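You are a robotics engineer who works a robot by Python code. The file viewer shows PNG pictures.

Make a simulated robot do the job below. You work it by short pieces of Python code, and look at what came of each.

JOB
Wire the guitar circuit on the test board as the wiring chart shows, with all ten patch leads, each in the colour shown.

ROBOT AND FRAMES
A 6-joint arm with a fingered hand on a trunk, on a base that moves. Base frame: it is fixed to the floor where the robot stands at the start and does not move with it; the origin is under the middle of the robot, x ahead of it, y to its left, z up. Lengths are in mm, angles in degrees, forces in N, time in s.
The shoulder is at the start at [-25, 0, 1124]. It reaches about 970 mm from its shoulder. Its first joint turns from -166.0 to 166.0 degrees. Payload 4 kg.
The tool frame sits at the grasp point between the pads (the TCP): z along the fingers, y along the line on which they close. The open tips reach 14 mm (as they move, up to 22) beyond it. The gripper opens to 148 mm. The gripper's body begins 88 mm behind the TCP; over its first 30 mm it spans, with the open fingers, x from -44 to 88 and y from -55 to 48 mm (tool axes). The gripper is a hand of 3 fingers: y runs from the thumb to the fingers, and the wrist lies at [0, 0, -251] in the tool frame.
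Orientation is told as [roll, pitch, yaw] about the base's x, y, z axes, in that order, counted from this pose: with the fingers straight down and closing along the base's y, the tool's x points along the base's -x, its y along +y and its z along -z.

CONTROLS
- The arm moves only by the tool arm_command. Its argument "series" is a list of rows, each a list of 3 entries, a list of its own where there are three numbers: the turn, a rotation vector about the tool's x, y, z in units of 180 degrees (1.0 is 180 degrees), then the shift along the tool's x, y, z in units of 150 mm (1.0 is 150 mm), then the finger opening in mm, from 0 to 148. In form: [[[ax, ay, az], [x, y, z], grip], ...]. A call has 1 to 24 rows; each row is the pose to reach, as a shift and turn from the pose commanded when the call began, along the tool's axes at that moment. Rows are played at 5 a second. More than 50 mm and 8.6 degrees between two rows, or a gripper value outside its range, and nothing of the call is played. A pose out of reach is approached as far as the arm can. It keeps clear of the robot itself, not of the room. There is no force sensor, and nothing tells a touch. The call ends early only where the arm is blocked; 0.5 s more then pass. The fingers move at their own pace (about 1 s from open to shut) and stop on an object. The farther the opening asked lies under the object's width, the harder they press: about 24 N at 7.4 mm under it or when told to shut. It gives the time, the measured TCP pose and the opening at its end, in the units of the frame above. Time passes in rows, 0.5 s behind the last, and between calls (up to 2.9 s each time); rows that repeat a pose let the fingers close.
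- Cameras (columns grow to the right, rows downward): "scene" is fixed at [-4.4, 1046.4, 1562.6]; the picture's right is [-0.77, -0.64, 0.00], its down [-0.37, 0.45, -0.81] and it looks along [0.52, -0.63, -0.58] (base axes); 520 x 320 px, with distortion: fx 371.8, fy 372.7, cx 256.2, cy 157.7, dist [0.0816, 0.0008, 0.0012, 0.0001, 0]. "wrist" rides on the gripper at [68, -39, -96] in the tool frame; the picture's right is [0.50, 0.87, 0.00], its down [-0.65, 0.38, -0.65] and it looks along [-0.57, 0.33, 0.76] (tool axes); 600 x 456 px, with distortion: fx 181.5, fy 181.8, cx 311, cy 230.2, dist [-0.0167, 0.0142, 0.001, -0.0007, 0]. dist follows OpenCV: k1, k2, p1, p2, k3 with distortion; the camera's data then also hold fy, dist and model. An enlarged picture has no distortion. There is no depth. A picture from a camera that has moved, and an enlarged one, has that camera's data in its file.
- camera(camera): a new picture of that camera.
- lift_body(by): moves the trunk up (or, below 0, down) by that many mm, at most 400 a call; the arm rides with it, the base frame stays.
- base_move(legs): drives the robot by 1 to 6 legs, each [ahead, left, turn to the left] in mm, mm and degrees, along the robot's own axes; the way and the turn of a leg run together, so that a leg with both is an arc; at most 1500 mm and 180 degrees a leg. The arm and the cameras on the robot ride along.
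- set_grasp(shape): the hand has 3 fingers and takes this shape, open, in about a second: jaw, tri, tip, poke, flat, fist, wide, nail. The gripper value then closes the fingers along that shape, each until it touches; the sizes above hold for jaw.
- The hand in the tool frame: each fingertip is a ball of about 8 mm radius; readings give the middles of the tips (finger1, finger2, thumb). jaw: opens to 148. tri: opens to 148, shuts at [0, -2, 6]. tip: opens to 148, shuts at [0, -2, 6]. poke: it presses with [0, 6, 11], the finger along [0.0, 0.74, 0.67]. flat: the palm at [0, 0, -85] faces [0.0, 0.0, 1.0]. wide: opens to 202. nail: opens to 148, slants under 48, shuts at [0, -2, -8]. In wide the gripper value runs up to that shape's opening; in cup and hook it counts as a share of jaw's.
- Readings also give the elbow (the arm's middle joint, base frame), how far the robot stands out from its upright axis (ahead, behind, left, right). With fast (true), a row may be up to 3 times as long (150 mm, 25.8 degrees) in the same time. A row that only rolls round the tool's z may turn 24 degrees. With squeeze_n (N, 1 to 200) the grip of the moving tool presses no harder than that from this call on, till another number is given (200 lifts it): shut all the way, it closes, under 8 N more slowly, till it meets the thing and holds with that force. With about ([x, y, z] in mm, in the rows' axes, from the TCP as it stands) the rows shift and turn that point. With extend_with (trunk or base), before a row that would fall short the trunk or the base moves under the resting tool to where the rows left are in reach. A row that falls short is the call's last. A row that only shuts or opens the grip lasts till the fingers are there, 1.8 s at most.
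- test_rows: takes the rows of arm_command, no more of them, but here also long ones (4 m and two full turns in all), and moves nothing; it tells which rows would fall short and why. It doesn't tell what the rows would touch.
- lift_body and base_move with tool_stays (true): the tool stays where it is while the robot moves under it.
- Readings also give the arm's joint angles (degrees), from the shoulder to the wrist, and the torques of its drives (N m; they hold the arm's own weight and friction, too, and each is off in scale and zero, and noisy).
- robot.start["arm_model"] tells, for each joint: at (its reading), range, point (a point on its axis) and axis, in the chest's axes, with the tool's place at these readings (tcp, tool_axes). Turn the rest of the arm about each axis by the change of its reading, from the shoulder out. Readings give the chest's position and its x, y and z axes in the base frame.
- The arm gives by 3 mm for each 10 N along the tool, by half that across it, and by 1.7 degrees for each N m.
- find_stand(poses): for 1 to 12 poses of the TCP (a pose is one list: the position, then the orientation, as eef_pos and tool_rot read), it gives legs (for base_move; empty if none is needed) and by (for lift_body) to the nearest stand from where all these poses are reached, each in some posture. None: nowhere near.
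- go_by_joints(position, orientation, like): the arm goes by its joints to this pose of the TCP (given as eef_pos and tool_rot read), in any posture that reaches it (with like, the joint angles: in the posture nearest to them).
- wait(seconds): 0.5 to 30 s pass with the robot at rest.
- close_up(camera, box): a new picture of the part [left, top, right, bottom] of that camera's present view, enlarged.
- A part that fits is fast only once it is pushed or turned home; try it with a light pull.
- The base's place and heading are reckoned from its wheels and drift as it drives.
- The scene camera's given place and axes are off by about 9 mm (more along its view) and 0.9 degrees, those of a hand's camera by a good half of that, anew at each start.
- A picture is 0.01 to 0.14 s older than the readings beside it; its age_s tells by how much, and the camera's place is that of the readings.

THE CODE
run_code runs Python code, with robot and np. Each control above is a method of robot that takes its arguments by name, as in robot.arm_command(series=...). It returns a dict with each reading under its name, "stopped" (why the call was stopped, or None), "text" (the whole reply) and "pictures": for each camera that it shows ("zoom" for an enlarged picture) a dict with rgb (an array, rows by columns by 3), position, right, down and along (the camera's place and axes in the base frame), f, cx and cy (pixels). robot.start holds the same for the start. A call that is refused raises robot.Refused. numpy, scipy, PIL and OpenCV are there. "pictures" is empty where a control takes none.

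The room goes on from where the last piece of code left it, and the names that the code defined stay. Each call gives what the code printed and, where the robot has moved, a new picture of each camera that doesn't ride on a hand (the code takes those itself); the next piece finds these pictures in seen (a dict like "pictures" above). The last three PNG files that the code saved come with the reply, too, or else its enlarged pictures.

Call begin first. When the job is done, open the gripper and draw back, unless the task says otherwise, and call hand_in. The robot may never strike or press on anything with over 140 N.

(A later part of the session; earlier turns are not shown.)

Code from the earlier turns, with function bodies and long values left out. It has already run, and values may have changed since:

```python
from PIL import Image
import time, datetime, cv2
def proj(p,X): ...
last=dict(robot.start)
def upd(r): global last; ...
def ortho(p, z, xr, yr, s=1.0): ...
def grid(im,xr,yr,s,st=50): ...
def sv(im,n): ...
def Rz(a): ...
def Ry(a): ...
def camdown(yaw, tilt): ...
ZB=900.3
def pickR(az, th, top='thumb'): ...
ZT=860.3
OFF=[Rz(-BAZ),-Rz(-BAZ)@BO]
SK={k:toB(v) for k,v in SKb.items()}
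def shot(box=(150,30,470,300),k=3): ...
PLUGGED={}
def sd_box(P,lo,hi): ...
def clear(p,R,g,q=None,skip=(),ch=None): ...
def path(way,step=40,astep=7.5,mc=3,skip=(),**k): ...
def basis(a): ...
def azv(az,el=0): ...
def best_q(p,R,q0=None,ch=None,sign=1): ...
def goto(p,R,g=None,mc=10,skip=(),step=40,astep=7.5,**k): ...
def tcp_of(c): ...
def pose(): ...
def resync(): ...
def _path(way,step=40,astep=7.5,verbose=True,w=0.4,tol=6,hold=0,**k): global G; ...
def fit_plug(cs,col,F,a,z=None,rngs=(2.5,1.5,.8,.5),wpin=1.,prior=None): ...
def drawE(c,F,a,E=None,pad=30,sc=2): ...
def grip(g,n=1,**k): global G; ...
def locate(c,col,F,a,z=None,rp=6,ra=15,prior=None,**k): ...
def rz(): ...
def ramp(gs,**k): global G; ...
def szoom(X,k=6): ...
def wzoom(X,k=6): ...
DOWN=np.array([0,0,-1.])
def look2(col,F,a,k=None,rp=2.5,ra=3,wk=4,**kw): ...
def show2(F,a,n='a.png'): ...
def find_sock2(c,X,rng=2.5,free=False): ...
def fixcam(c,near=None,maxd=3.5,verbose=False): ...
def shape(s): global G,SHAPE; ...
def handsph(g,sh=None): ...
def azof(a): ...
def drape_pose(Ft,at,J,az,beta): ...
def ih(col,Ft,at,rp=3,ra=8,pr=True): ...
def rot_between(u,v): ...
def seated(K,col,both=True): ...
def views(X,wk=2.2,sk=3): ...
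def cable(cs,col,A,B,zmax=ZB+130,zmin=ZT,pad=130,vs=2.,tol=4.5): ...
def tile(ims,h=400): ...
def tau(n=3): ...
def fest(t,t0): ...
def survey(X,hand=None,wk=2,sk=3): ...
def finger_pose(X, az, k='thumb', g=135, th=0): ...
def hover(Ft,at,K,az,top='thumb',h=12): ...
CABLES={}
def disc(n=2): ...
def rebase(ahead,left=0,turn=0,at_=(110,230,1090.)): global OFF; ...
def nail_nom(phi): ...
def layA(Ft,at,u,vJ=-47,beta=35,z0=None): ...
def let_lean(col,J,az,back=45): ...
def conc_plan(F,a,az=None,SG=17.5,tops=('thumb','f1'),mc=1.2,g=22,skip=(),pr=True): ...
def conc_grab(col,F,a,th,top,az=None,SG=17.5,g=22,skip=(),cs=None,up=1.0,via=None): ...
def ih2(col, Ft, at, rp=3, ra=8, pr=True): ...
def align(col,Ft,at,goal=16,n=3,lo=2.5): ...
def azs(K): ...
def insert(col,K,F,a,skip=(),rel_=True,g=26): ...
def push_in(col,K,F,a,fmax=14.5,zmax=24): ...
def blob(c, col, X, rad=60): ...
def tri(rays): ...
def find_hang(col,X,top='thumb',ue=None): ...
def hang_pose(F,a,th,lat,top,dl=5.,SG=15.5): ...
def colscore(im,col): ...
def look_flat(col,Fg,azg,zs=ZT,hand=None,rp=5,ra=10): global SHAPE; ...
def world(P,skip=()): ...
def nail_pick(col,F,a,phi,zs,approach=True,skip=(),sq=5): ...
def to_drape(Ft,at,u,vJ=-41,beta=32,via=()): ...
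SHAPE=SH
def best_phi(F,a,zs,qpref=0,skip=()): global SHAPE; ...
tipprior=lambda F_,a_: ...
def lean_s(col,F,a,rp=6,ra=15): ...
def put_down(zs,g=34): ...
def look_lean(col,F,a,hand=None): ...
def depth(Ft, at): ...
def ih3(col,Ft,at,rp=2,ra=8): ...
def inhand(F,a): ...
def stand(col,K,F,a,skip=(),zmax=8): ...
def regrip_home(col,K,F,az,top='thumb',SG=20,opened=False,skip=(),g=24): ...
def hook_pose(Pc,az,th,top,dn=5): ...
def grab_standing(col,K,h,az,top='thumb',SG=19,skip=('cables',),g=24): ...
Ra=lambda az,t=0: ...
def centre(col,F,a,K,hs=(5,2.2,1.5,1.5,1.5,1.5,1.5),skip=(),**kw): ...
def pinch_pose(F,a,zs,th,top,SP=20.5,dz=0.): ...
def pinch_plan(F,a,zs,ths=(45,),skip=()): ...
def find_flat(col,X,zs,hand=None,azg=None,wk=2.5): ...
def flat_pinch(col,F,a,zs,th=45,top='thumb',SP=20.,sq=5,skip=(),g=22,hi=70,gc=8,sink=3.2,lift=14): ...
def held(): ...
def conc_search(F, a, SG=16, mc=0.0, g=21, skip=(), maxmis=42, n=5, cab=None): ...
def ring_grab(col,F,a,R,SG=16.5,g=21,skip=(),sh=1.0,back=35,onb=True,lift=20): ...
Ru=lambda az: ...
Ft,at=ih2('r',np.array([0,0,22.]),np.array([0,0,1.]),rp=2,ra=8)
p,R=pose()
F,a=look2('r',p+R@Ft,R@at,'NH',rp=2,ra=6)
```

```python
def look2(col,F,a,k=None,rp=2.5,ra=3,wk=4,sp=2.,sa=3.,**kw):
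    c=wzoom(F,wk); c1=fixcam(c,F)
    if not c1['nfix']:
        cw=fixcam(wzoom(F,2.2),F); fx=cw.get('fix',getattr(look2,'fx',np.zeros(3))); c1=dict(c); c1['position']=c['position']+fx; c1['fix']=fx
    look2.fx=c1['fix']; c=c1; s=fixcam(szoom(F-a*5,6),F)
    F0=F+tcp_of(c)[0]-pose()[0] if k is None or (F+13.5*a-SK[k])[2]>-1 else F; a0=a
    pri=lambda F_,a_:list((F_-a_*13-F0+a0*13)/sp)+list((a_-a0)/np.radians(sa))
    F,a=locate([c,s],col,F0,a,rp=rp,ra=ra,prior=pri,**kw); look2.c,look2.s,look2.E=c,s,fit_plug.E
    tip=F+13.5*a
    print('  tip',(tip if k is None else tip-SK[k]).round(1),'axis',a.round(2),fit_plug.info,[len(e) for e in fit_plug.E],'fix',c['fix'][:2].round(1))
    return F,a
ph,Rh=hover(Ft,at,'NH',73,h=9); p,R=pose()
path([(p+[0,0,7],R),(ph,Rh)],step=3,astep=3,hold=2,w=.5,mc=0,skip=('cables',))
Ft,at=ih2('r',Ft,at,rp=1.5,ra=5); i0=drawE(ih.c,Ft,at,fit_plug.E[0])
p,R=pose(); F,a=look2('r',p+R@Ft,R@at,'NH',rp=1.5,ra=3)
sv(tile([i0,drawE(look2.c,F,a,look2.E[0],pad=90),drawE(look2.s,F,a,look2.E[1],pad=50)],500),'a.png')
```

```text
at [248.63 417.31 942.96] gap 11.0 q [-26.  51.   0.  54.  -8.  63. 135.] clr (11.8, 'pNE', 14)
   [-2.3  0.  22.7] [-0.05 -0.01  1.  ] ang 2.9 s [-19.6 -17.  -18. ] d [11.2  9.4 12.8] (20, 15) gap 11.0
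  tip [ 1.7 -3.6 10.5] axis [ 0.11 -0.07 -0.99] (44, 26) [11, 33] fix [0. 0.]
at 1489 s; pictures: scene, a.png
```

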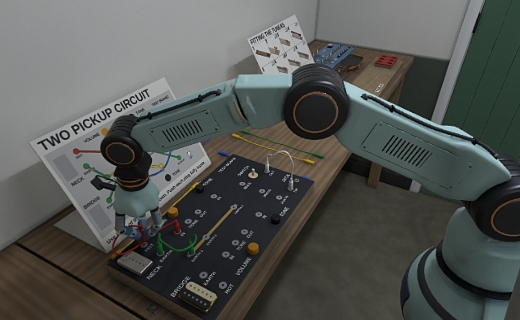

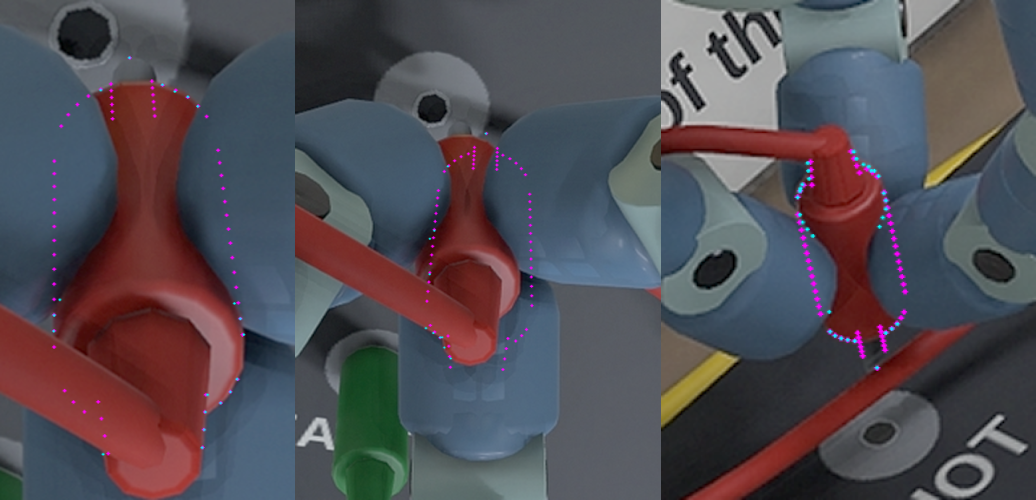

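```python
def find_hole(c,X,R_=5.5,s=.1):
    t=np.arange(-R_-4.5,R_+4.51,s); U,V=np.meshgrid(t,t,indexing='ij'); P=np.c_[U.ravel()+X[0],V.ravel()+X[1],np.full(U.size,X[2])]
    uv=proj(c,P).astype('f4').reshape(len(t),len(t),2); im=cv2.remap(c['rgb'],uv[...,0],uv[...,1],cv2.INTER_LINEAR).astype('f4')
    L=np.log(im.mean(-1)+6); ok=((im.max(-1)-im.min(-1))/(im.max(-1)+8)<.27).astype('f4')
    k=np.arange(-4.4,4.41,s); r=np.hypot(*np.meshgrid(k,k)); cv=lambda I,K:cv2.filter2D(I,-1,K.astype('f4'),borderType=cv2.BORDER_CONSTANT)
    Ki,Ko=r<2.0,(r>2.1)&(r<3.6); ni,no=cv(ok,Ki),cv(ok,Ko)
    sc=(cv(L*ok,Ko)/(no+1)-cv(L*ok,Ki)/(ni+1))*(ni>.6*Ki.sum())*(no>.55*Ko.sum())*(np.hypot(U,V)<R_)
    i=np.unravel_index(sc.argmax(),sc.shape); return X+[U[i],V[i],0],sc.max()
for c in (wzoom(SK['NH'],4),szoom(SK['NH'],6)):
    print([(k,(SK[k]-find_hole(c,SK[k])[0]).round(2),round(float(find_hole(c,SK[k])[1]),2)) for k in ('NH',)],find_sock2(c,SK['NH']))
sv(c['rgb'][:50,:50],'a.png')
```

```text
[('NH', array([ 0.1, -3.6,  0. ]), 1.45)] None
[('NH', array([0., 0., 0.]), 0.75)] (array([248.84, 417.88, 900.3 ]), 33, np.float64(8.589475681863046))
at 1489 s; pictures: a.png
```

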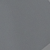

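```python
def fixcam(c,near=None,maxd=6.,verbose=False):
    ds=[];ws=[]
    for k,X in SK.items():
        u=proj(c,X)[0];ppm=c['f']/((X-c['position'])@c['along'])
        if ppm<0 or not(0<u[0]<c['rgb'].shape[1] and 0<u[1]<c['rgb'].shape[0]): continue
        r=find_sock2(c,X); h=None
        if (r is None or np.linalg.norm(r[0]-X)>1.8) and k not in PLUGGED and ppm>1.5:
            h=find_hole(c,X)
            if h[1]>.55:
                r2=find_sock2(c,h[0]); r=r2 if r2 is not None and np.linalg.norm(r2[0]-h[0])<1.5 else (h[0],10) if h[1]>.8 else r
        if r is not None and np.linalg.norm(r[0]-X)<maxd:
            ds.append(X-r[0]);ws.append(r[1]/(900+(0 if near is None else np.sum((X-near)**2))))
            if verbose: print(k,X-r[0],r[1:],h)
    q=dict(c);q['nfix']=len(ds)
    if ds:
        ds,ws=np.array(ds),np.array(ws); m=ds[np.argmin([(np.linalg.norm(ds-d,axis=1)*ws).sum() for d in ds])]; k=np.linalg.norm(ds-m,axis=1)<1.8
        q['fix']=np.average(ds[k],0,ws[k]);q['position']=c['position']+q['fix']
    return q
p,R=pose(); F,a=look2('r',p+R@Ft,R@at,'NH',rp=1.5,ra=3); F,a=look2('r',F+pose()[0]-tcp_of(look2.c)[0],a,'NH',rp=1.5,ra=3); show2(F,a)
```

```text
tip [ 1.3 -3.3  9.1] axis [ 0.04 -0.01 -1.  ] (56, 35) [21, 35] fix [-0.2 -3.7]
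  tip [ 1.4 -3.4  9.1] axis [ 0.04 -0.01 -1.  ] (55, 36) [21, 34] fix [-0.2 -3.7]
at 1489 s; pictures: a.png
```

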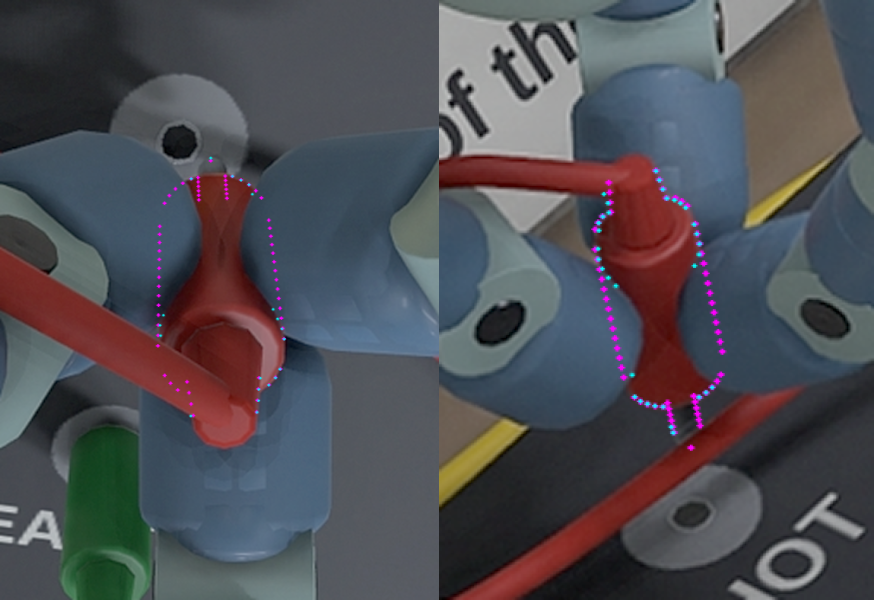

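```python
def look2(col,F,a,k=None,rp=2.5,ra=3,wk=4,sp=2.,sa=3.,**kw):
    c=wzoom(F,wk); c1=fixcam(c,F)
    if not c1['nfix']:
        cw=fixcam(wzoom(F,2.2),F); fx=cw.get('fix',getattr(look2,'fx',np.zeros(3))); c1=dict(c); c1['position']=c['position']+fx; c1['fix']=fx
    look2.fx=c1['fix']; c=c1; s=fixcam(szoom(F-a*5,6),F); F0,a0=F,a
    pri=lambda F_,a_:list((F_-a_*13-F0+a0*13)/sp)+list((a_-a0)/np.radians(sa))
    F,a=locate([c,s],col,F0,a,rp=rp,ra=ra,prior=pri,**kw); look2.c,look2.s,look2.E=c,s,fit_plug.E
    tip=F+13.5*a
    print('  tip',(tip if k is None else tip-SK[k]).round(1),'axis',a.round(2),fit_plug.info,[len(e) for e in fit_plug.E],'fix',c['fix'][:2].round(1))
    return F,a
def look_held(col,Ft,at,K,**kw):
    p,R=pose(); p,R=tcp_of(fixcam(wzoom(p+R@Ft,2.5),SK[K])); kw.setdefault('sa',6.); kw.setdefault('ra',5)
    return look2(col,p+R@Ft,R@at,K,**kw)
insert('r','NH',F,a,skip=('cables',))
```

```text
tip [-0.6 -1.4  3.8] axis [-0.01 -0.01 -1.  ] (53, 31) [18, 35] fix [-0.6 -3. ]
  tip [0.3 0.  1.8] axis [-0.01 -0.02 -1.  ] (50, 32) [18, 32] fix [-0.7 -2.5]
  push  1:0.1 3:1.0 6:2.6 8:4.1 11:4.0 13:8.2 15:9.2 16:10.4 18:12.0 19:10.8 21:9.6 22:12.8 24:13.5 25:16.2
  seated NH [ 0.06  0.09 -0.3 ] [-0.   -0.01 -1.  ] (31, 22)
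  snag? 15 [ -4.15  -0.42 -10.05]
  snag? 35 [ -5.76   1.41 -11.21]
  snag? 75 [ -5.64   1.14 -11.43]
  seated NH [-0.21 -0.07 -0.13] [-0.01  0.   -1.  ] (92, 86)
at 1504 s; pictures: scene, a.png
```

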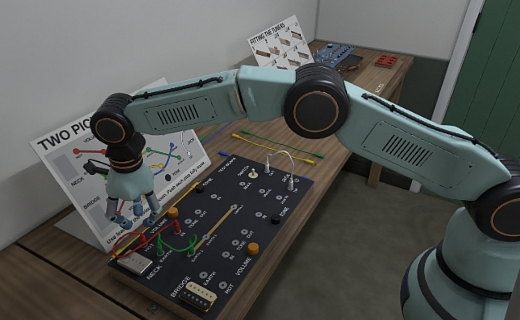

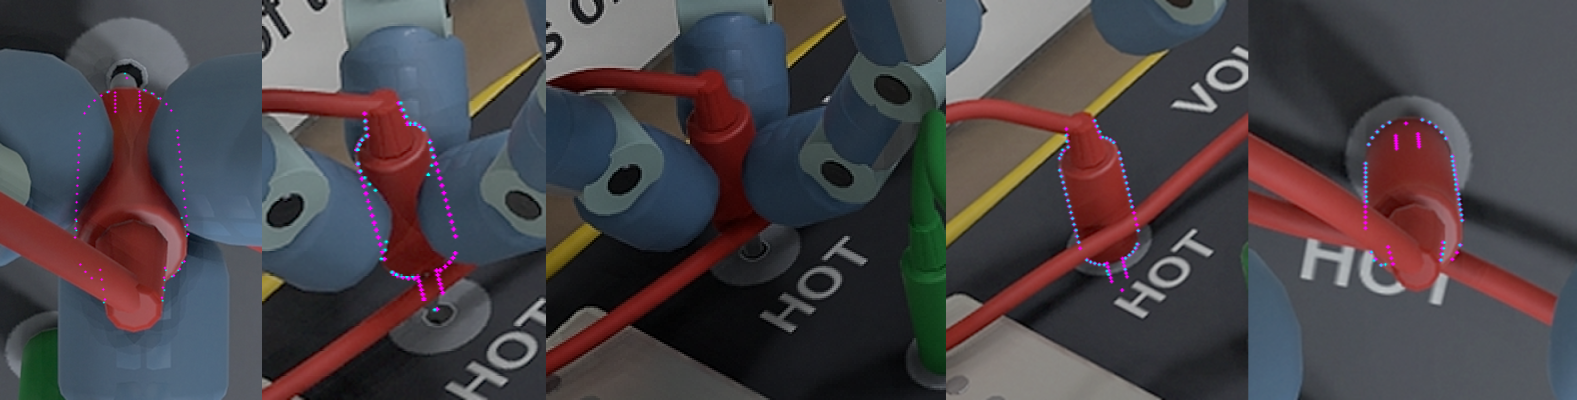

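```python
def release(K,col,g=26,up=75):
    ramp(list(np.linspace(13,g,8)),squeeze_n=5); p,R=pose()
    _path([(p+[0,0,15],R)],step=8,w=0,tol=10); t0=tau(1)
    for z in (40,up):
        _path([(p+[0,0,z],R)],step=10,w=0,tol=10); f=fest(tau(1),t0)
        if f[2]<-4: print('  snag?',z,f)
    PLUGGED[K]=col; return seated(K,col)
p,R=pose(); path([(p+[-10,0,50],R)],verbose=False,skip=('cables',))
c,s2=survey([230,420,ZB+20],hand=[185,400,1130],wk=2,sk=3)
CABLES['R1']=cable([c,s2],'r',SK['NH']+[0,0,37],SK['NVI']+[0,0,37]); print(CABLES['R1'][::4].round().astype(int).tolist())
sv(tile([c['rgb'],s2['rgb']],420),'a.png')
def best_mis(F,a,SG=16,g=20,mc=0.):
    e1,e2=basis(a)
    for m in range(0,60,4):
        for b in (range(0,360,20) if m else (0,)):
            z=np.cos(np.radians(m))*a+np.sin(np.radians(m))*(np.cos(np.radians(b))*e1+np.sin(np.radians(b))*e2)
            if z[2]>-.5: continue
            Rb=rot_between(DOWN,z)@pickR(0,0,'thumb')
            for ro in range(0,120,10):
                R=Rb@Rz(ro); p=F-a*SG-z*6; P=handsph(g,'jaw')[:30]; X=p+P[:,:3]@R.T
                cl=min((sd_box(X,(-1,0,800),(277,496,ZB))-P[:,3]).min(),(X[:,2]-ZT-P[:,3]).min()+.7)
                if cl>=mc: return m,z.round(2),round(azof(-R[:,1]))%120
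for u,vj,tl,az in ((228,-21,59,-90),(228,-17,50,-90),(228,-13,40,-90),(228,-30,59,-90),(228,-40,60,-90),(228,-21,59,-60),(228,-21,59,-30),(262,-21,59,-60),(270,-21,59,-60),(262,-21,59,-90),(275,-18,59,-50)):
    a_=azv(az,tl-90); J=np.array([u,vj,ZT+1.3-49.5*a_[2]]); print(u,vj,tl,az,best_mis(J+36*a_,a_))
```

```text
[[249, 418, 937], [242, 417, 919], [238, 401, 913], [233, 383, 918], [226, 365, 923], [213, 352, 931]]
228 -21 59 -90 (48, array([-0.06, -0.19, -0.98]), 30)
228 -17 50 -90 (44, array([ 0.06, -0.11, -0.99]), 30)
228 -13 40 -90 (40, array([ 0.05, -0.  , -1.  ]), 30)
228 -30 59 -90 (40, array([-0.27, -0.36, -0.9 ]), 23)
228 -40 60 -90 (28, array([-0.03, -0.53, -0.85]), 31)
228 -21 59 -60 (40, array([ 0.43, -0.17, -0.89]), 37)
228 -21 59 -30 (36, array([ 0.52,  0.04, -0.85]), 39)
262 -21 59 -60 (28, array([ 0.31, -0.42, -0.85]), 47)
270 -21 59 -60 (20, array([ 0.25, -0.59, -0.77]), 62)
262 -21 59 -90 (32, array([-0.22, -0.48, -0.85]), 44)
275 -18 59 -50 (24, array([ 0.3 , -0.5 , -0.81]), 72)
at 1511 s; pictures: scene, a.png
```

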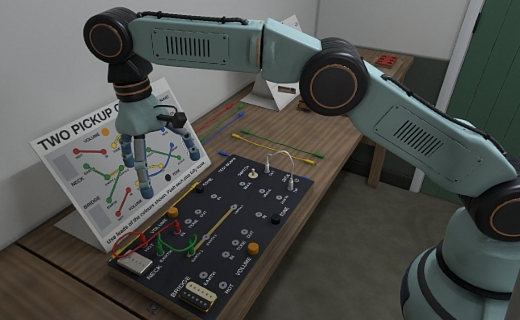

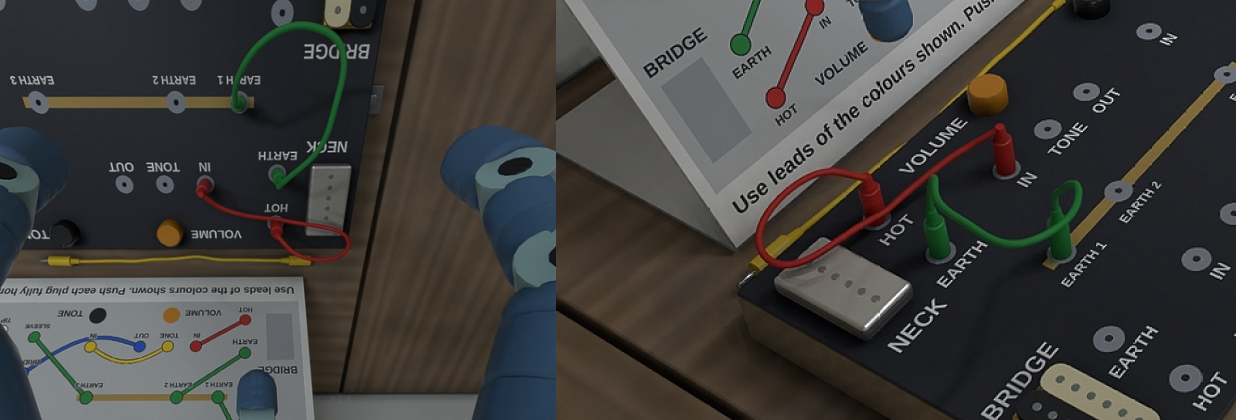

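```python
def poly(P,st=5):
    P=np.array(P,float); s=np.r_[0,np.cumsum(np.linalg.norm(np.diff(P,axis=0),axis=1))]; t=np.arange(0,s[-1],st); return np.stack([np.interp(t,s,P[:,i]) for i in range(3)],1)
CABLES['R1']=poly([(249,418,937),(265,440,945),(280,465,945),(275,495,935),(255,500,925),(245,470,918),(240,430,914),(238,401,913),(226,365,923),(210,350,936)])
rebase(-50,at_=(110,230,1110.))
FX,aX=look_flat('y',[50,-127],180,hand=[60,-140,1020])
```

```text
before [-0.46 -3.23  0.64  0.04 -0.05 -0.03 17.5 ]
  stopped None [-24.5, 374.1, 8.6]
  after [ 0.26 -2.14  0.8   0.08 -0.13 -0.07 17.  ]
  after [-0.34 -3.22  0.79  0.08 -0.09 -0.03 17.  ]
  chest [-468.84  151.39 1127.6 ] [-0.44 -3.24  0.79  0.08 -0.09 -0.03 17.  ]
  lies [  52.  -126.5  866.3] 177.1 (65, 44)
   0 [  27.   43.    0.   87.    5.   43. -119.] [(79.1, 'board', 6), (96.8, 'jack', 6)]
   60 None [(60.8, 'board', 16), (77.7, 'jack', 16)]
   120 [ 27.  43.   0.  87.   5.  43. 121.] [(79.1, 'board', 16), (96.8, 'jack', 16)]
   180 [28. 43.  0. 86.  5. 44. 60.] [(60.8, 'board', 26), (77.7, 'jack', 26)]
   240 [27. 43.  0. 87.  5. 43.  1.] [(58.6, 'board', 34), (66.2, 'cW', 35)]
   300 [ 28.  43.   0.  86.   5.  44. -60.] [(60.8, 'board', 6), (77.7, 'jack', 6)]
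at 1518 s; pictures: scene, a.png
```

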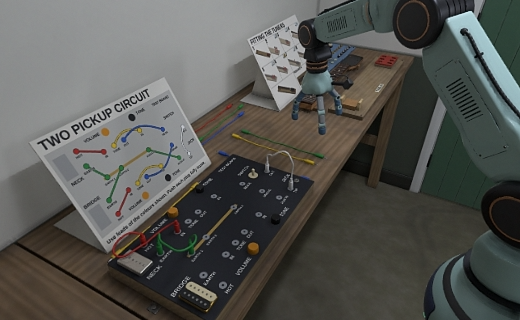

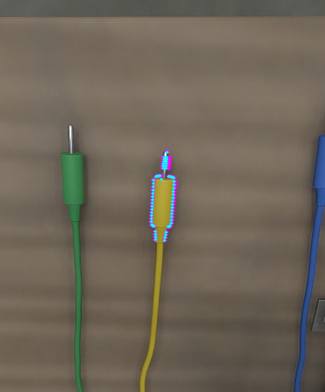

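```python
OFF=(OFF[0],OFF[1]+[0,-2,0]); resync(); FX=FX+[0,-2,0]
BACK=13
Ft,at=nail_pick('y',FX,aX,300,ZT)
def xpose(Ft,at,J,az): return drape_pose(Ft,at,J,az,0)
YJ=np.array([332,-141,866.])
way=[xpose(Ft,at,YJ+244*azv(az,el),az) for az,el in ((177,12),(170,24),(158,32),(146,35),(135,35),(124,33))]
CR=np.array([270,0,0.]); AZ=119
way+=[xpose(Ft,at,CR+azv(AZ)*d+[0,0,z],AZ) for d,z in ((95,965),(135,935),(165,918))]
path(way,step=12,astep=5,hold=1); print(rz())
sv(tile([nail_pick.ims[-1],szoom(np.array([250,20,890.]),3)['rgb']],420),'a.png')
```

```text
refit [-1.07  2.89  0.02] 1.1 (55, 50)
  down -3 4.0
  held r [15.  14.7 14.8] z [-9.3 -8.8 -8.9] 16.3 1530.0
at [176.24 159.5  914.39] gap 16.3 q [-2. 42.  0. 76. -0. 54. 32.] clr (13.2, 'board', 0)
('r', array([15. , 14.3, 14.8]), 'z', array([-9.3, -9.9, -8.9]), 16.3, 1538.9)
at 1539 s; pictures: scene, a.png
```

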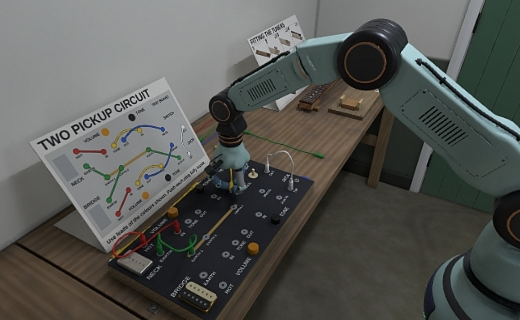

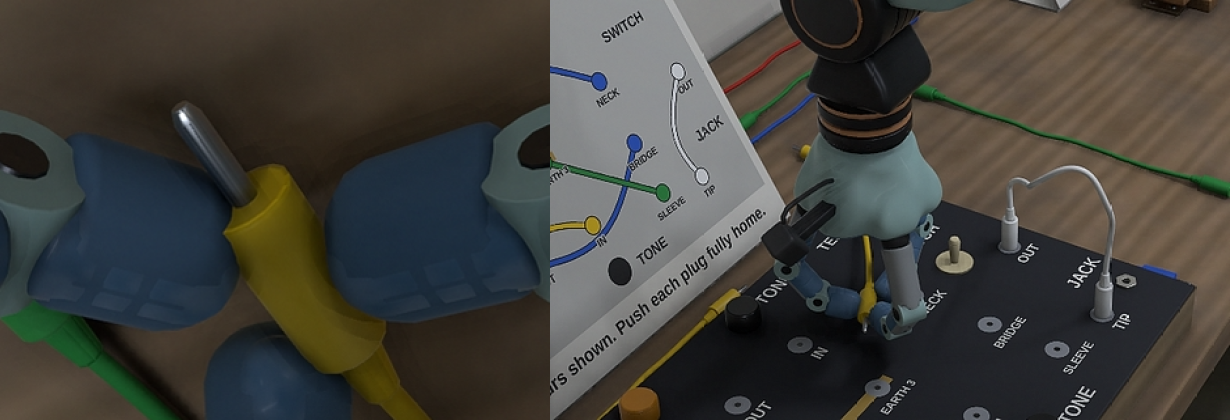

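```python
X=np.array([285,-30,885.]); c=wzoom(X,4); print(proj(c,X)); sv(tile([c['rgb'],robot.camera(camera='wrist')['pictures']['wrist']['rgb'],szoom(X,6)['rgb']],420),'a.png')
```

```text
[[298.71 226.41]]
at 1539 s; pictures: a.png
```

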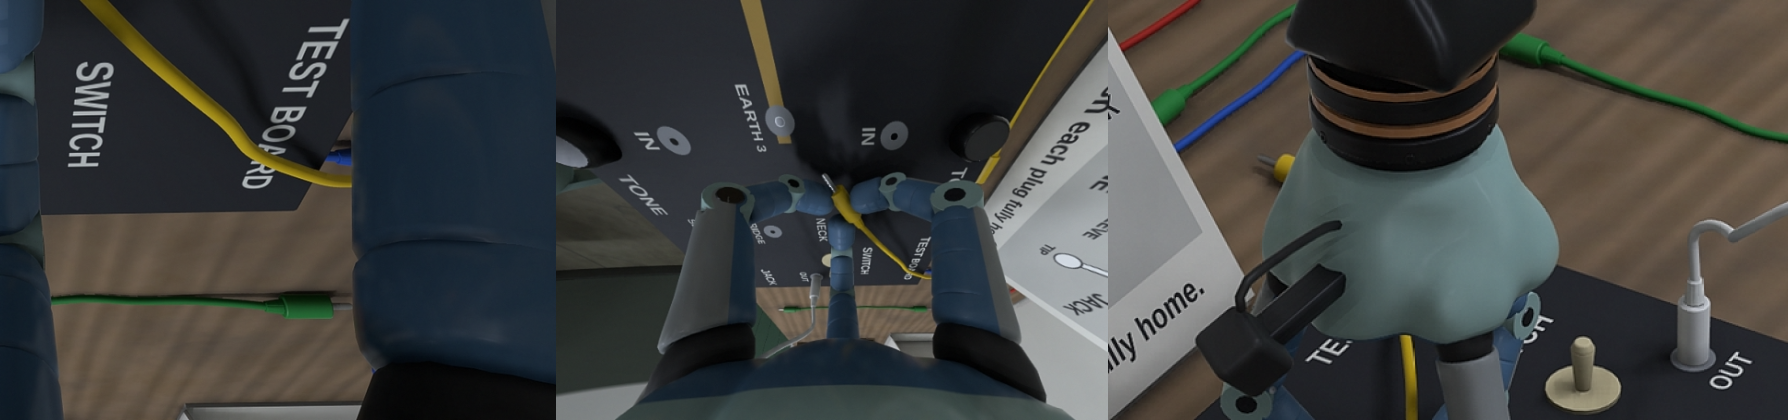

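```python
J0=CR+azv(AZ)*165; ims=[]
for d in (20,35):
    path([xpose(Ft,at,J0+azv(122)*d+[0,0,914],140)],step=5,astep=5,hold=1,verbose=False)
    ims.append(wzoom(np.array([300,-15,885.]),5)['rgb'])
sv(tile(ims+[szoom(np.array([300,-15,885.]),6)['rgb']],400),'a.png')
```

```text
at 1542 s; pictures: scene, a.png
```

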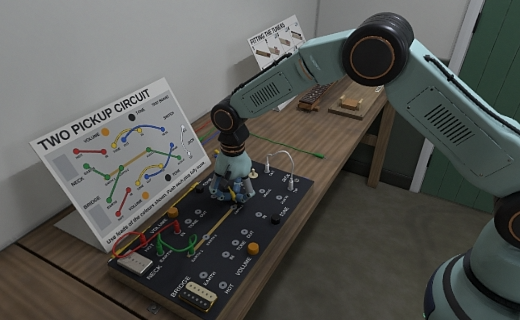

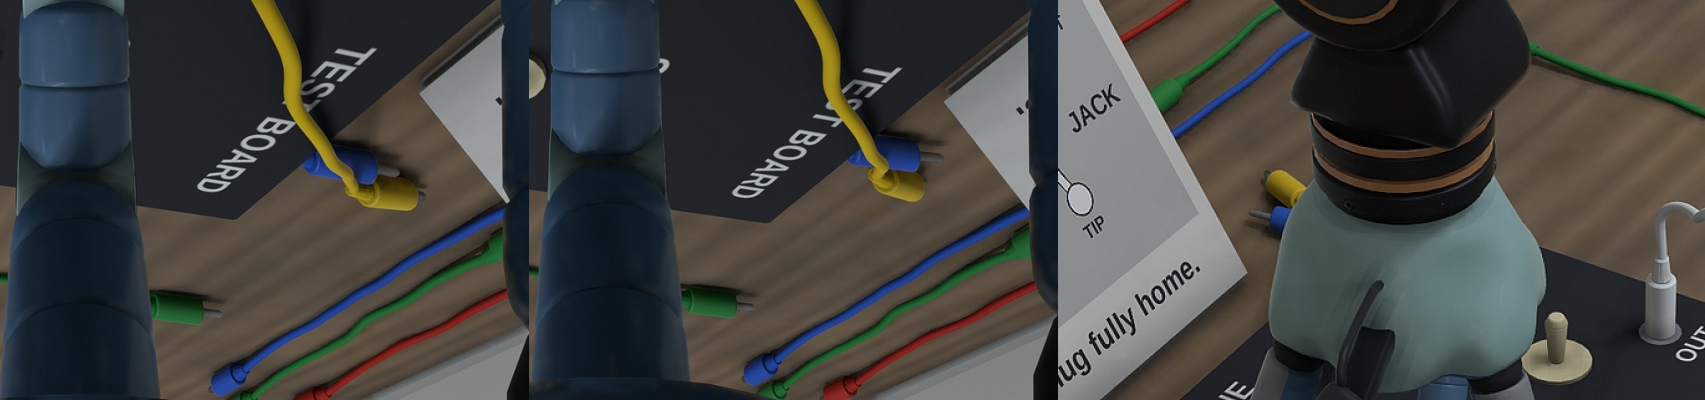

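```python
ims=[]
for d in (45,55):
    path([xpose(Ft,at,J0+azv(122)*35+azv(140)*(d-35)+[0,0,914],140)],step=3,astep=5,hold=1,verbose=False)
    ims.append(wzoom(np.array([300,0,885.]),6)['rgb'])
sv(tile(ims+[szoom(np.array([300,-15,885.]),6)['rgb']],400),'a.png'); print(pose()[0])
```

```text
[138.5  195.73 909.1 ]
at 1545 s; pictures: scene, a.png
```

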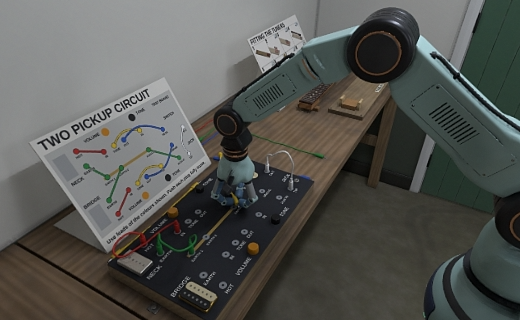

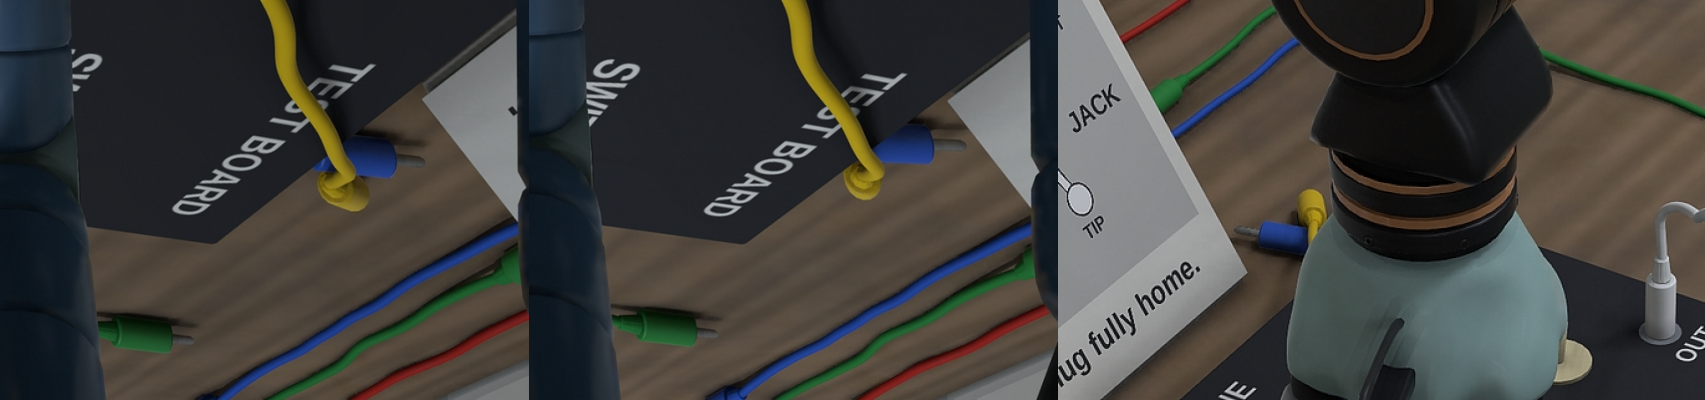

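```python
put_down(ZB)
def find_lean(col,X,azg,hand=None,rad=45,tl=58):
    X=np.array(X,float); c,_=survey(X,hand=[X[0]-70,X[1]-20,1050] if hand is None else hand,wk=3,sk=6); c=wzoom(X,3); s=szoom(X,6)
    M,res=tri([blob(c,col,X,rad),blob(s,col,X,rad)]); print('  blob',M.round(),res)
    c=wzoom(M,4); s=fixcam(szoom(M+[-30,25,25],6),M); a0=azv(azg,tl-90)
    F,a=locate([c,s],col,M+13*a0,a0,rp=3,ra=18,prior=lambda F_,a_:[((F_+13.5*a_)[2]-ZT-1.3)/1.5]); let_lean.c=c; let_lean.s=s
    print('  F',F.round(1),'az',round(azof(a)),'tilt',round(np.degrees(np.arccos(-a[2]))),'joint',(F-36*a).round(),'tip z',round((F+13.5*a)[2]-ZT,1),fit_plug.info)
    sv(tile([drawE(c,F,a,fit_plug.E[0],pad=170),drawE(s,F,a,fit_plug.E[1],pad=100)],450),'a.png'); return F,a
F,a=find_lean('y',[315,-10,878],-50)
```

```text
Traceback (most recent call last):
  File "code220", line 9, in <module>
    F,a=find_lean('y',[315,-10,878],-50)
        ~~~~~~~~~^^^^^^^^^^^^^^^^^^^^^^^
  File "code220", line 3, in find_lean
    X=np.array(X,float); c,_=survey(X,hand=[X[0]-70,X[1]-20,1050] if hand is None else hand,wk=3,sk=6); c=wzoom(X,3); s=szoom(X,6)
                             ~~~~~~^^^^^^^^^^^^^^^^^^^^^^^^^^^^^^^^^^^^^^^^^^^^^^^^^^^^^^^^^^^^^^^^^^^
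  File "code110", line 6, in survey
    goto(hp,camdown(0,8),135,hold=2,verbose=False)
    ~~~~^^^^^^^^^^^^^^^^^^^^^^^^^^^^^^^^^^^^^^^^^^
  File "code24", line 15, in goto
    if q1 is None: raise Bad('no ik')
                   ^^^^^^^^^^^^^^^^^^
Bad: no ik
at 1552 s; pictures: scene
```

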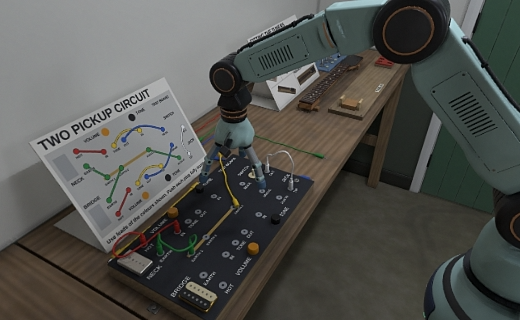

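```python
def survey(X,hand=None,wk=2,sk=3):
    X=np.array(X,float); hp=np.array([X[0]-25,X[1],1120.]) if hand is None else np.array(hand,float)
    if SHAPE!='jaw': shape('jaw')
    for t in (8,-5,-15,-25,-35,-45):
        q=best_q(hp,camdown(0,t))
        if q is not None and q[3]>35: break
    goto(hp,camdown(0,t),135,hold=2,verbose=False)
    return views(X,wk,sk)
p,R=pose(); path([(p+[0,0,60],R)],verbose=False)
F,a=find_lean('y',[315,-10,878],-50,hand=[290,-60,1020])
```

```text
blob [335. -10. 870.] [0.1, 0.1]
  F [343.8 -21.  866.8] az -51 tilt 73 joint [322.   6. 877.] tip z 2.5 (116, 87)
at 1555 s; pictures: scene, a.png
```

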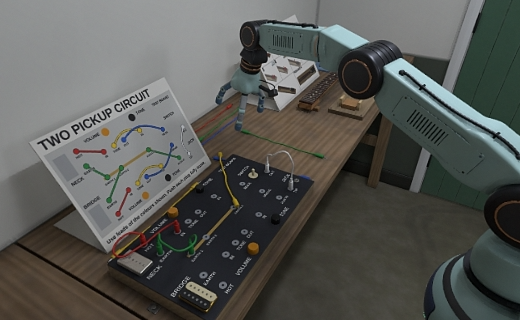

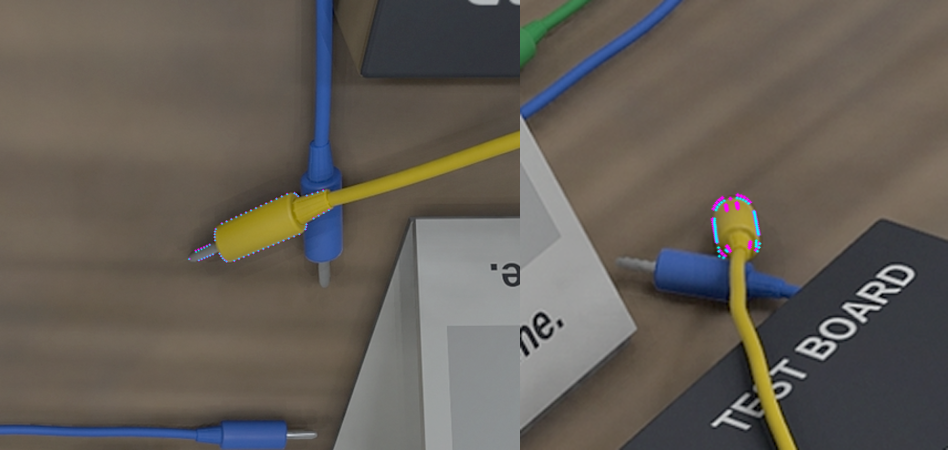

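```python
Fb,ab=locate([let_lean.c,let_lean.s],'b',np.array([345,5,ZT+6]),azv(5),z=ZT+6,rp=5,ra=10); print(Fb,azof(ab),fit_plug.info)
EXTRA={}
_world2=world
def capsule(P,A_,B_,r):
    d=B_-A_; t=np.clip((P-A_)@d/(d@d),0,1); return np.linalg.norm(P-A_-t[:,None]*d,axis=1)-r
def world(P,skip=()):
    D=_world2(P,skip)
    for k,(F_,a_) in EXTRA.items():
        if k not in skip: D[k]=np.minimum(capsule(P,F_-3*a_,F_-23*a_,6),capsule(P,F_+12*a_,F_-36*a_,2.5))
    return D
EXTRA['blue']=(Fb,ab)
res=conc_search(F,a,mc=-1.5,maxmis=42,n=3)
print('without'); res=conc_search(F,a,mc=-1,maxmis=42,n=3,skip=('blue',))
sv(let_lean.c['rgb'][::2,::2],'a.png')
```

```text
[347.15  11.68 866.14] 14.474870620551439 (112, 87)
without
at 1555 s; pictures: a.png
```

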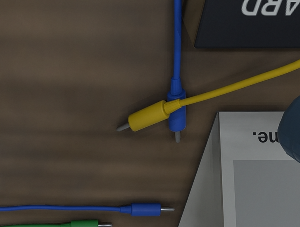

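```python
FY,aY=F.copy(),a.copy()
FX,aX=find_flat('y',[140,197],ZB,azg=140,hand=[125,195,1080])
Ft,at=nail_pick('y',FX,aX,300,ZB)
JX=FX-aX*34; az=azof(aX); ims=[]
for d in (0,10,22):
    path([xpose(Ft,at,np.r_[(JX+azv(140)*d)[:2],914],az)],step=3,astep=5,hold=1,verbose=False,mc=1)
    ims.append(wzoom(np.array([305,15,885.]),6)['rgb'])
put_down(ZB); p,R=pose(); path([(p+[0,0,50],R)],verbose=False)
F,a=find_lean('y',[315,10,878],-50,hand=[290,-60,1020],rad=30); sv(tile(ims,300),'b.png')
```

```text
lies [129.7 205.  906.3] 139.8 (65, 37)
  refit [-1.05  0.71  0.  ] 0.4 (61, 49)
  down -2 3.2
  held r [16.4 16.3 14.4] z [-8.3 -8.9 -8.6] 16.2 1571.0
  blob [325.   6. 873.] [0.3, 0.3]
  F [331.3  -4.3 867.8] az -57 tilt 63 joint [314.  22. 884.] tip z 1.3 (116, 82)
at 1586 s; pictures: scene, a.png, b.png
```

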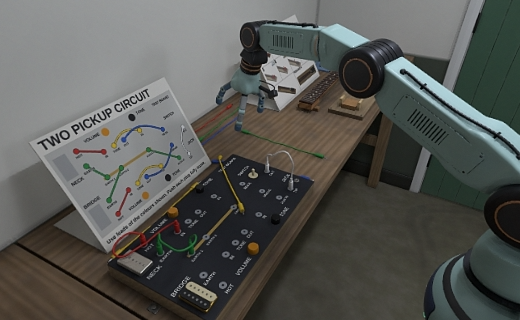

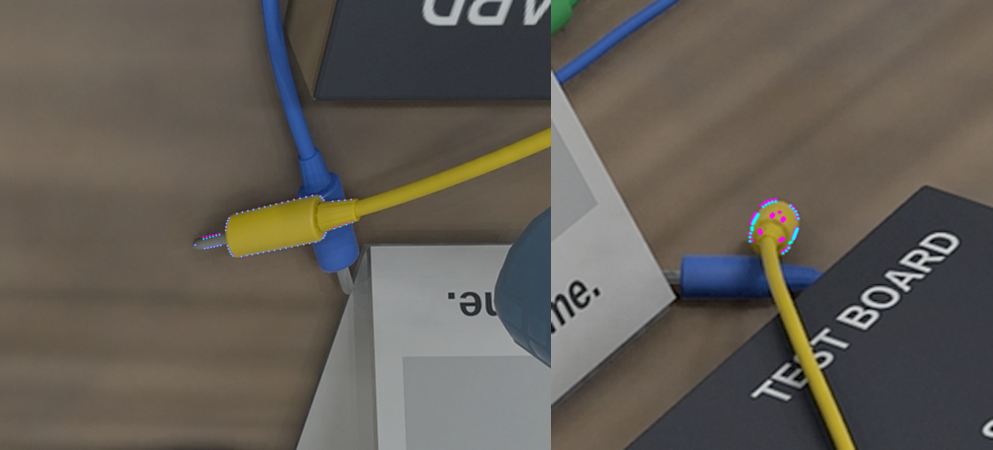

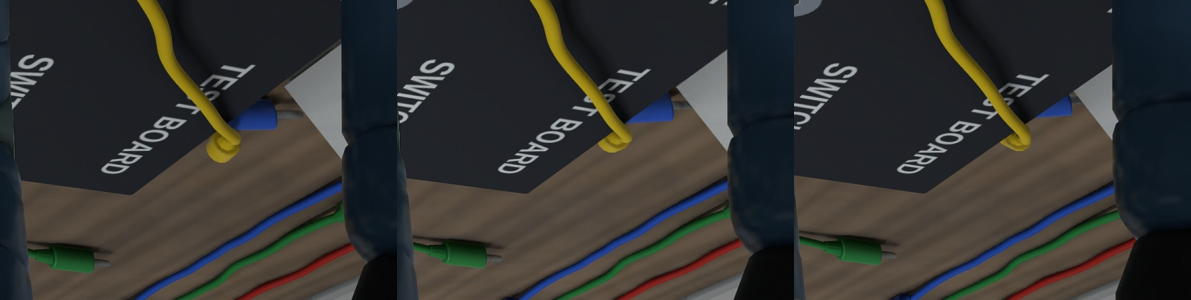

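```python
def shift(ahead,left=0,stay=True):
    r=upd(robot.base_move(legs=[[ahead,left,0]],tool_stays=stay)); resync(); print('  base',r['stopped'],r['robot x, y, heading'],'chest',(OFF[0]@np.array(last['chest position'])+OFF[1]).round(),'tcp',pose()[0].round())
FY,aY=F.copy(),a.copy(); EXTRA.clear()
Cb=cable([let_lean.c,let_lean.s],'b',np.array([312,8,866.]),np.array([270,-12,862.]),pad=40) if False else None
goto(np.array([230,-60,1050.]),camdown(0,0),135,verbose=False)
shift(110,-30)
for k in ('thumb','f1','f2'):
    p,R=finger_pose([293,19,ZT+9],80,k); print(k,p,best_q(p,R),clear(p,R,135)[:4])
c=shot((150,60,470,330),2); sv(grid(ortho(c,ZT+4,(220,400),(-150,80),.3),(220,400),(-150,80),.3,20),'a.png')
```

```text
base None [88.4, 357.1, 8.7] chest [-360.  116. 1126.] tcp [ 229.  -61. 1049.]
thumb [279.89 -55.35 875.3 ] [14.49 48.74  0.   69.87  2.39 53.93 82.94] [(0.5, 'bench', 0), (6.4, 'board', 24), (34.0, 'chart', 20), (109.7, 'pSWO', 16)]
f1 [279.89 -55.35 875.3 ] [ 14.5   48.75   0.    69.86   2.37  53.94 -37.04] [(0.5, 'bench', 0), (6.4, 'board', 4), (34.0, 'chart', 0), (60.4, 'cW', 35)]
f2 [279.89 -55.35 875.3 ] [  14.5    48.74    0.     69.88    2.37   53.91 -157.04] [(0.5, 'bench', 0), (6.4, 'board', 14), (34.0, 'chart', 10), (109.7, 'pSWO', 6)]
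at 1590 s; pictures: scene, a.png
```

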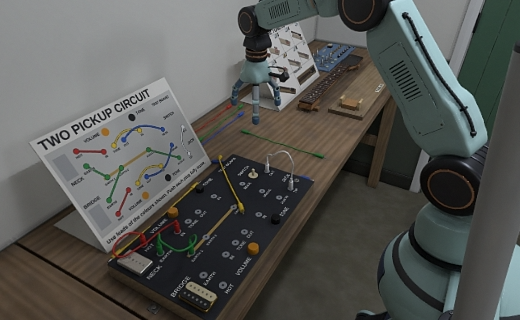

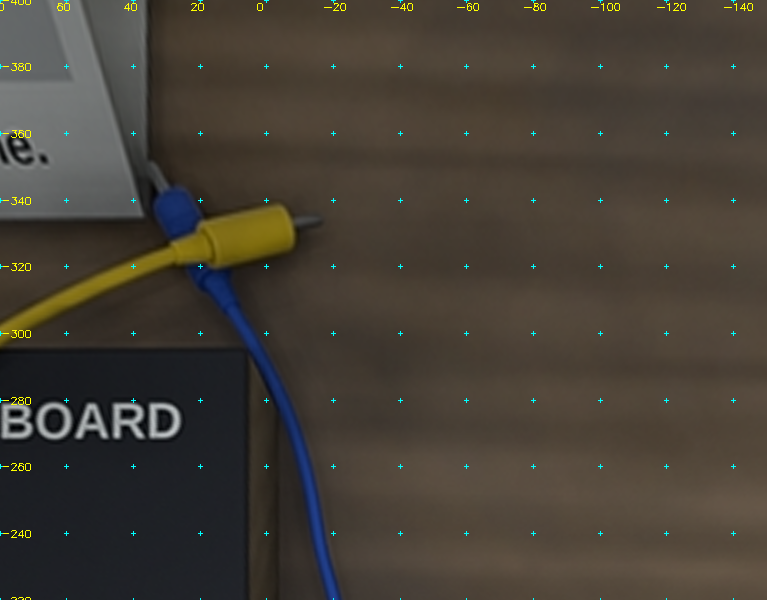

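```python
def sweep(P,az,k='f1',th=-7,step=6,hi=70,skip=(),mc=-.8,g=135):
    W=[finger_pose(X,az,k,g,th) for X in P]; p,R=W[0]
    if SHAPE!='jaw': shape('jaw')
    goto(p+[0,0,hi],R,g,hold=1,verbose=False,skip=skip,mc=3); path([(p+[0,0,20],R)],step=15,hold=1,w=.6,verbose=False,skip=skip,mc=0)
    path([(p,R)],step=5,hold=1,w=0,mc=mc,verbose=False,skip=skip); f0=tau(1)
    for x in W[1:]:
        path([x],step=step,w=0,mc=mc,verbose=False,skip=skip); f=fest(tau(1),f0)
        if np.linalg.norm(f)>7: print('  force',f); break
    p,R=pose(); path([(p+[0,0,hi],R)],step=15,w=.4,mc=mc,verbose=False,skip=skip)
z=ZT+8.5
sweep([[292,20,z],[293,-15,z],[280,-50,z],[240,-130,z]],80)
F,a=find_lean('y',[315,-10,878],-70,hand=[270,-70,1030],rad=60); i0=np.array(Image.open('a.png'))
c=shot((130,30,490,330),1.7); sv(grid(ortho(c,ZT+4,(100,400),(-250,80),.5),(100,400),(-250,80),.5,50),'b.png')
```

```text
blob [334.  15. 871.] [0.2, 0.2]
  F [344.7  -0.8 867.9] az -60 tilt 85 joint [327.  30. 871.] tip z 6.4 (114, 59)
at 1605 s; pictures: scene, a.png, b.png
```

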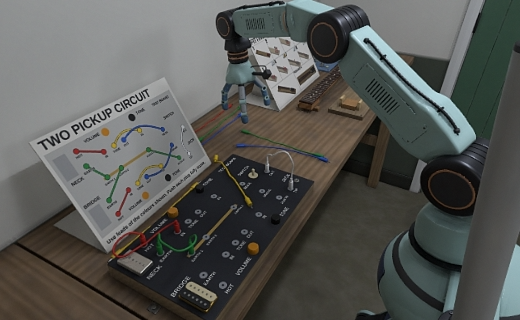

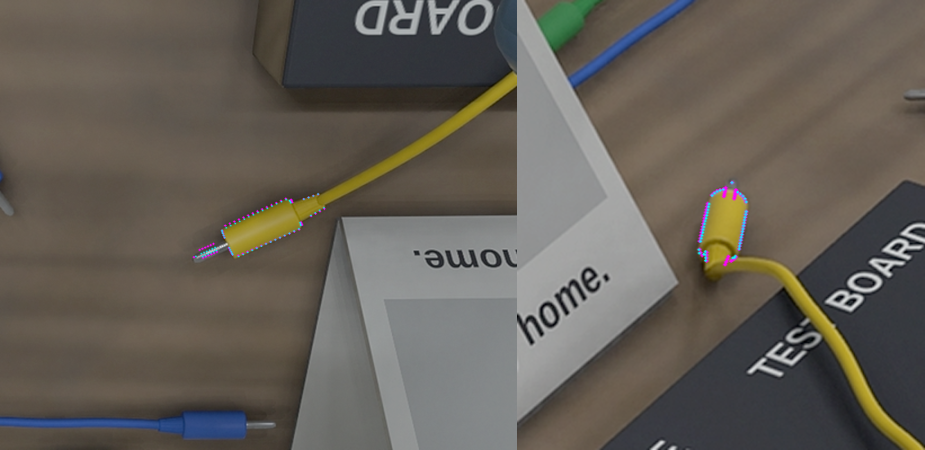

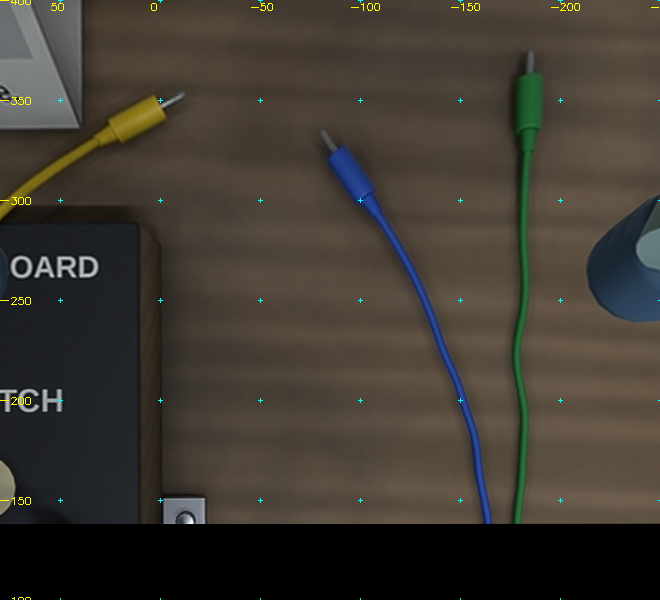

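```python
def conc_search(F,a,SG=16,mc=0.,g=21,skip=(),maxmis=44,n=4,pr=True,cab=None):
    out=[]; e1,e2=basis(a); S=handsph(g,'jaw')
    for m in range(0,maxmis+1,4):
        for b in (range(0,360,20) if m else (0,)):
            z=np.cos(np.radians(m))*a+np.sin(np.radians(m))*(np.cos(np.radians(b))*e1+np.sin(np.radians(b))*e2)
            if z[2]>-.55: continue
            Rb=rot_between(DOWN,z)@pickR(0,0,'thumb'); Rs=[Rb@Rz(ro) for ro in range(0,120,10)]; PP=[]; keep=[]
            for R in Rs:
                p=F-a*SG+ring_shift(a,R)-z*6; at=R.T@a; s_=np.array([azv(f)*15 for f in (30,150,270)])@at-SG
                if s_.min()<-24.5 or s_.max()>-3: continue
                keep.append((p,R)); PP+=[p+S[:34,:3]@R.T,p-z*15+S[:34,:3]@R.T]
            if not keep: continue
            D=world(np.vstack(PP),skip); D['bench']=D['bench']+.6
            cl=(np.min(list(D.values()),0).reshape(len(keep),68)-np.tile(S[:34,3],2)).min(1)
            out+=[(m-min(x,3)*2.5,m,x,p,R) for x,(p,R) in zip(cl,keep) if x>=mc]
        if len(out)>40: break
    out.sort(key=lambda o:o[0]); res=[]
    for o in out[:30]:
        for k in (0,120,240):
            R=o[4]@Rz(k); q=best_q(o[3],R)
            if q is None or abs(q[6])>160 or q[5]<18: continue
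            cl=[x for x in clear(o[3],R,g,q,skip) if x[2]>=34]
            if cl and cl[0][0]<4: continue
            res.append(R)
            if pr: print('  ',len(res)-1,'mis',o[1],'clr',round(o[2],1),'z',R[:,2].round(2),'thumb az',round(azof(-R[:,1])),q.round(),[(o[3]+R@(azv(f)*18.5+[0,0,6])).round().astype(int).tolist() for f in (30,150,270)])
        if len(res)>=n: break
    return res
def ring_shift(a,R,r=15.):
    # middle of the fingertip triangle as seen along the plug: shift so all three touch together
    T=np.array([R@(azv(f)*r) for f in (30,150,270)]); e1,e2=basis(a); U=np.c_[T@e1,T@e2]
    cc=np.linalg.solve(2*(U[1:]-U[0]),(U[1:]**2).sum(1)-(U[0]**2).sum()); return -(cc[0]*e1+cc[1]*e2)*.85
for J,az in (((303,46),-55),((303,15),-55),((298,0),-50)):
    a_=azv(az,-31); print(J); conc_search(np.r_[J,886.8]+36*a_,a_,n=1)
sv(np.zeros((8,8,3),'u1'),'a.png')
```

```text
(303, 46)
   0 mis 44 clr 0.3 z [-0.13 -0.48 -0.87] thumb az -37 [  -5.   59.    0.   53.  -30.   73. -125.] [[297, 27, 883], [317, 47, 869], [328, 21, 882]]
   1 mis 44 clr 0.3 z [-0.13 -0.48 -0.87] thumb az -164 [ -5.  59.   0.  53. -30.  73.  -5.] [[317, 47, 869], [328, 21, 882], [297, 27, 883]]
(303, 15)
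   0 mis 36 clr 1.8 z [ 0.28 -0.28 -0.92] thumb az -18 [   3.   42.    0.   88.  -32.   29. -138.] [[299, -10, 875], [311, 19, 870], [330, -4, 883]]
   1 mis 36 clr 1.8 z [ 0.28 -0.28 -0.92] thumb az -140 [  3.  42.   0.  88. -32.  29. -18.] [[311, 19, 870], [330, -4, 883], [299, -10, 875]]
   2 mis 36 clr 1.8 z [ 0.28 -0.28 -0.92] thumb az 98 [  3.  42.   0.  88. -32.  29. 102.] [[330, -4, 883], [299, -10, 875], [311, 19, 870]]
(298, 0)
   0 mis 28 clr 3.3 z [ 0.38 -0.36 -0.85] thumb az -39 [  3.  40.   0.  94. -57.  23. -93.] [[293, -20, 873], [314, 4, 872], [322, -23, 887]]
   1 mis 28 clr 3.3 z [ 0.38 -0.36 -0.85] thumb az -157 [  3.  40.   0.  94. -57.  23.  27.] [[314, 4, 872], [322, -23, 887], [293, -20, 873]]
   2 mis 28 clr 3.3 z [ 0.38 -0.36 -0.85] thumb az 76 [  3.  40.   0.  94. -57.  23. 147.] [[322, -23, 887], [293, -20, 873], [314, 4, 872]]
at 1605 s; pictures: a.png
```

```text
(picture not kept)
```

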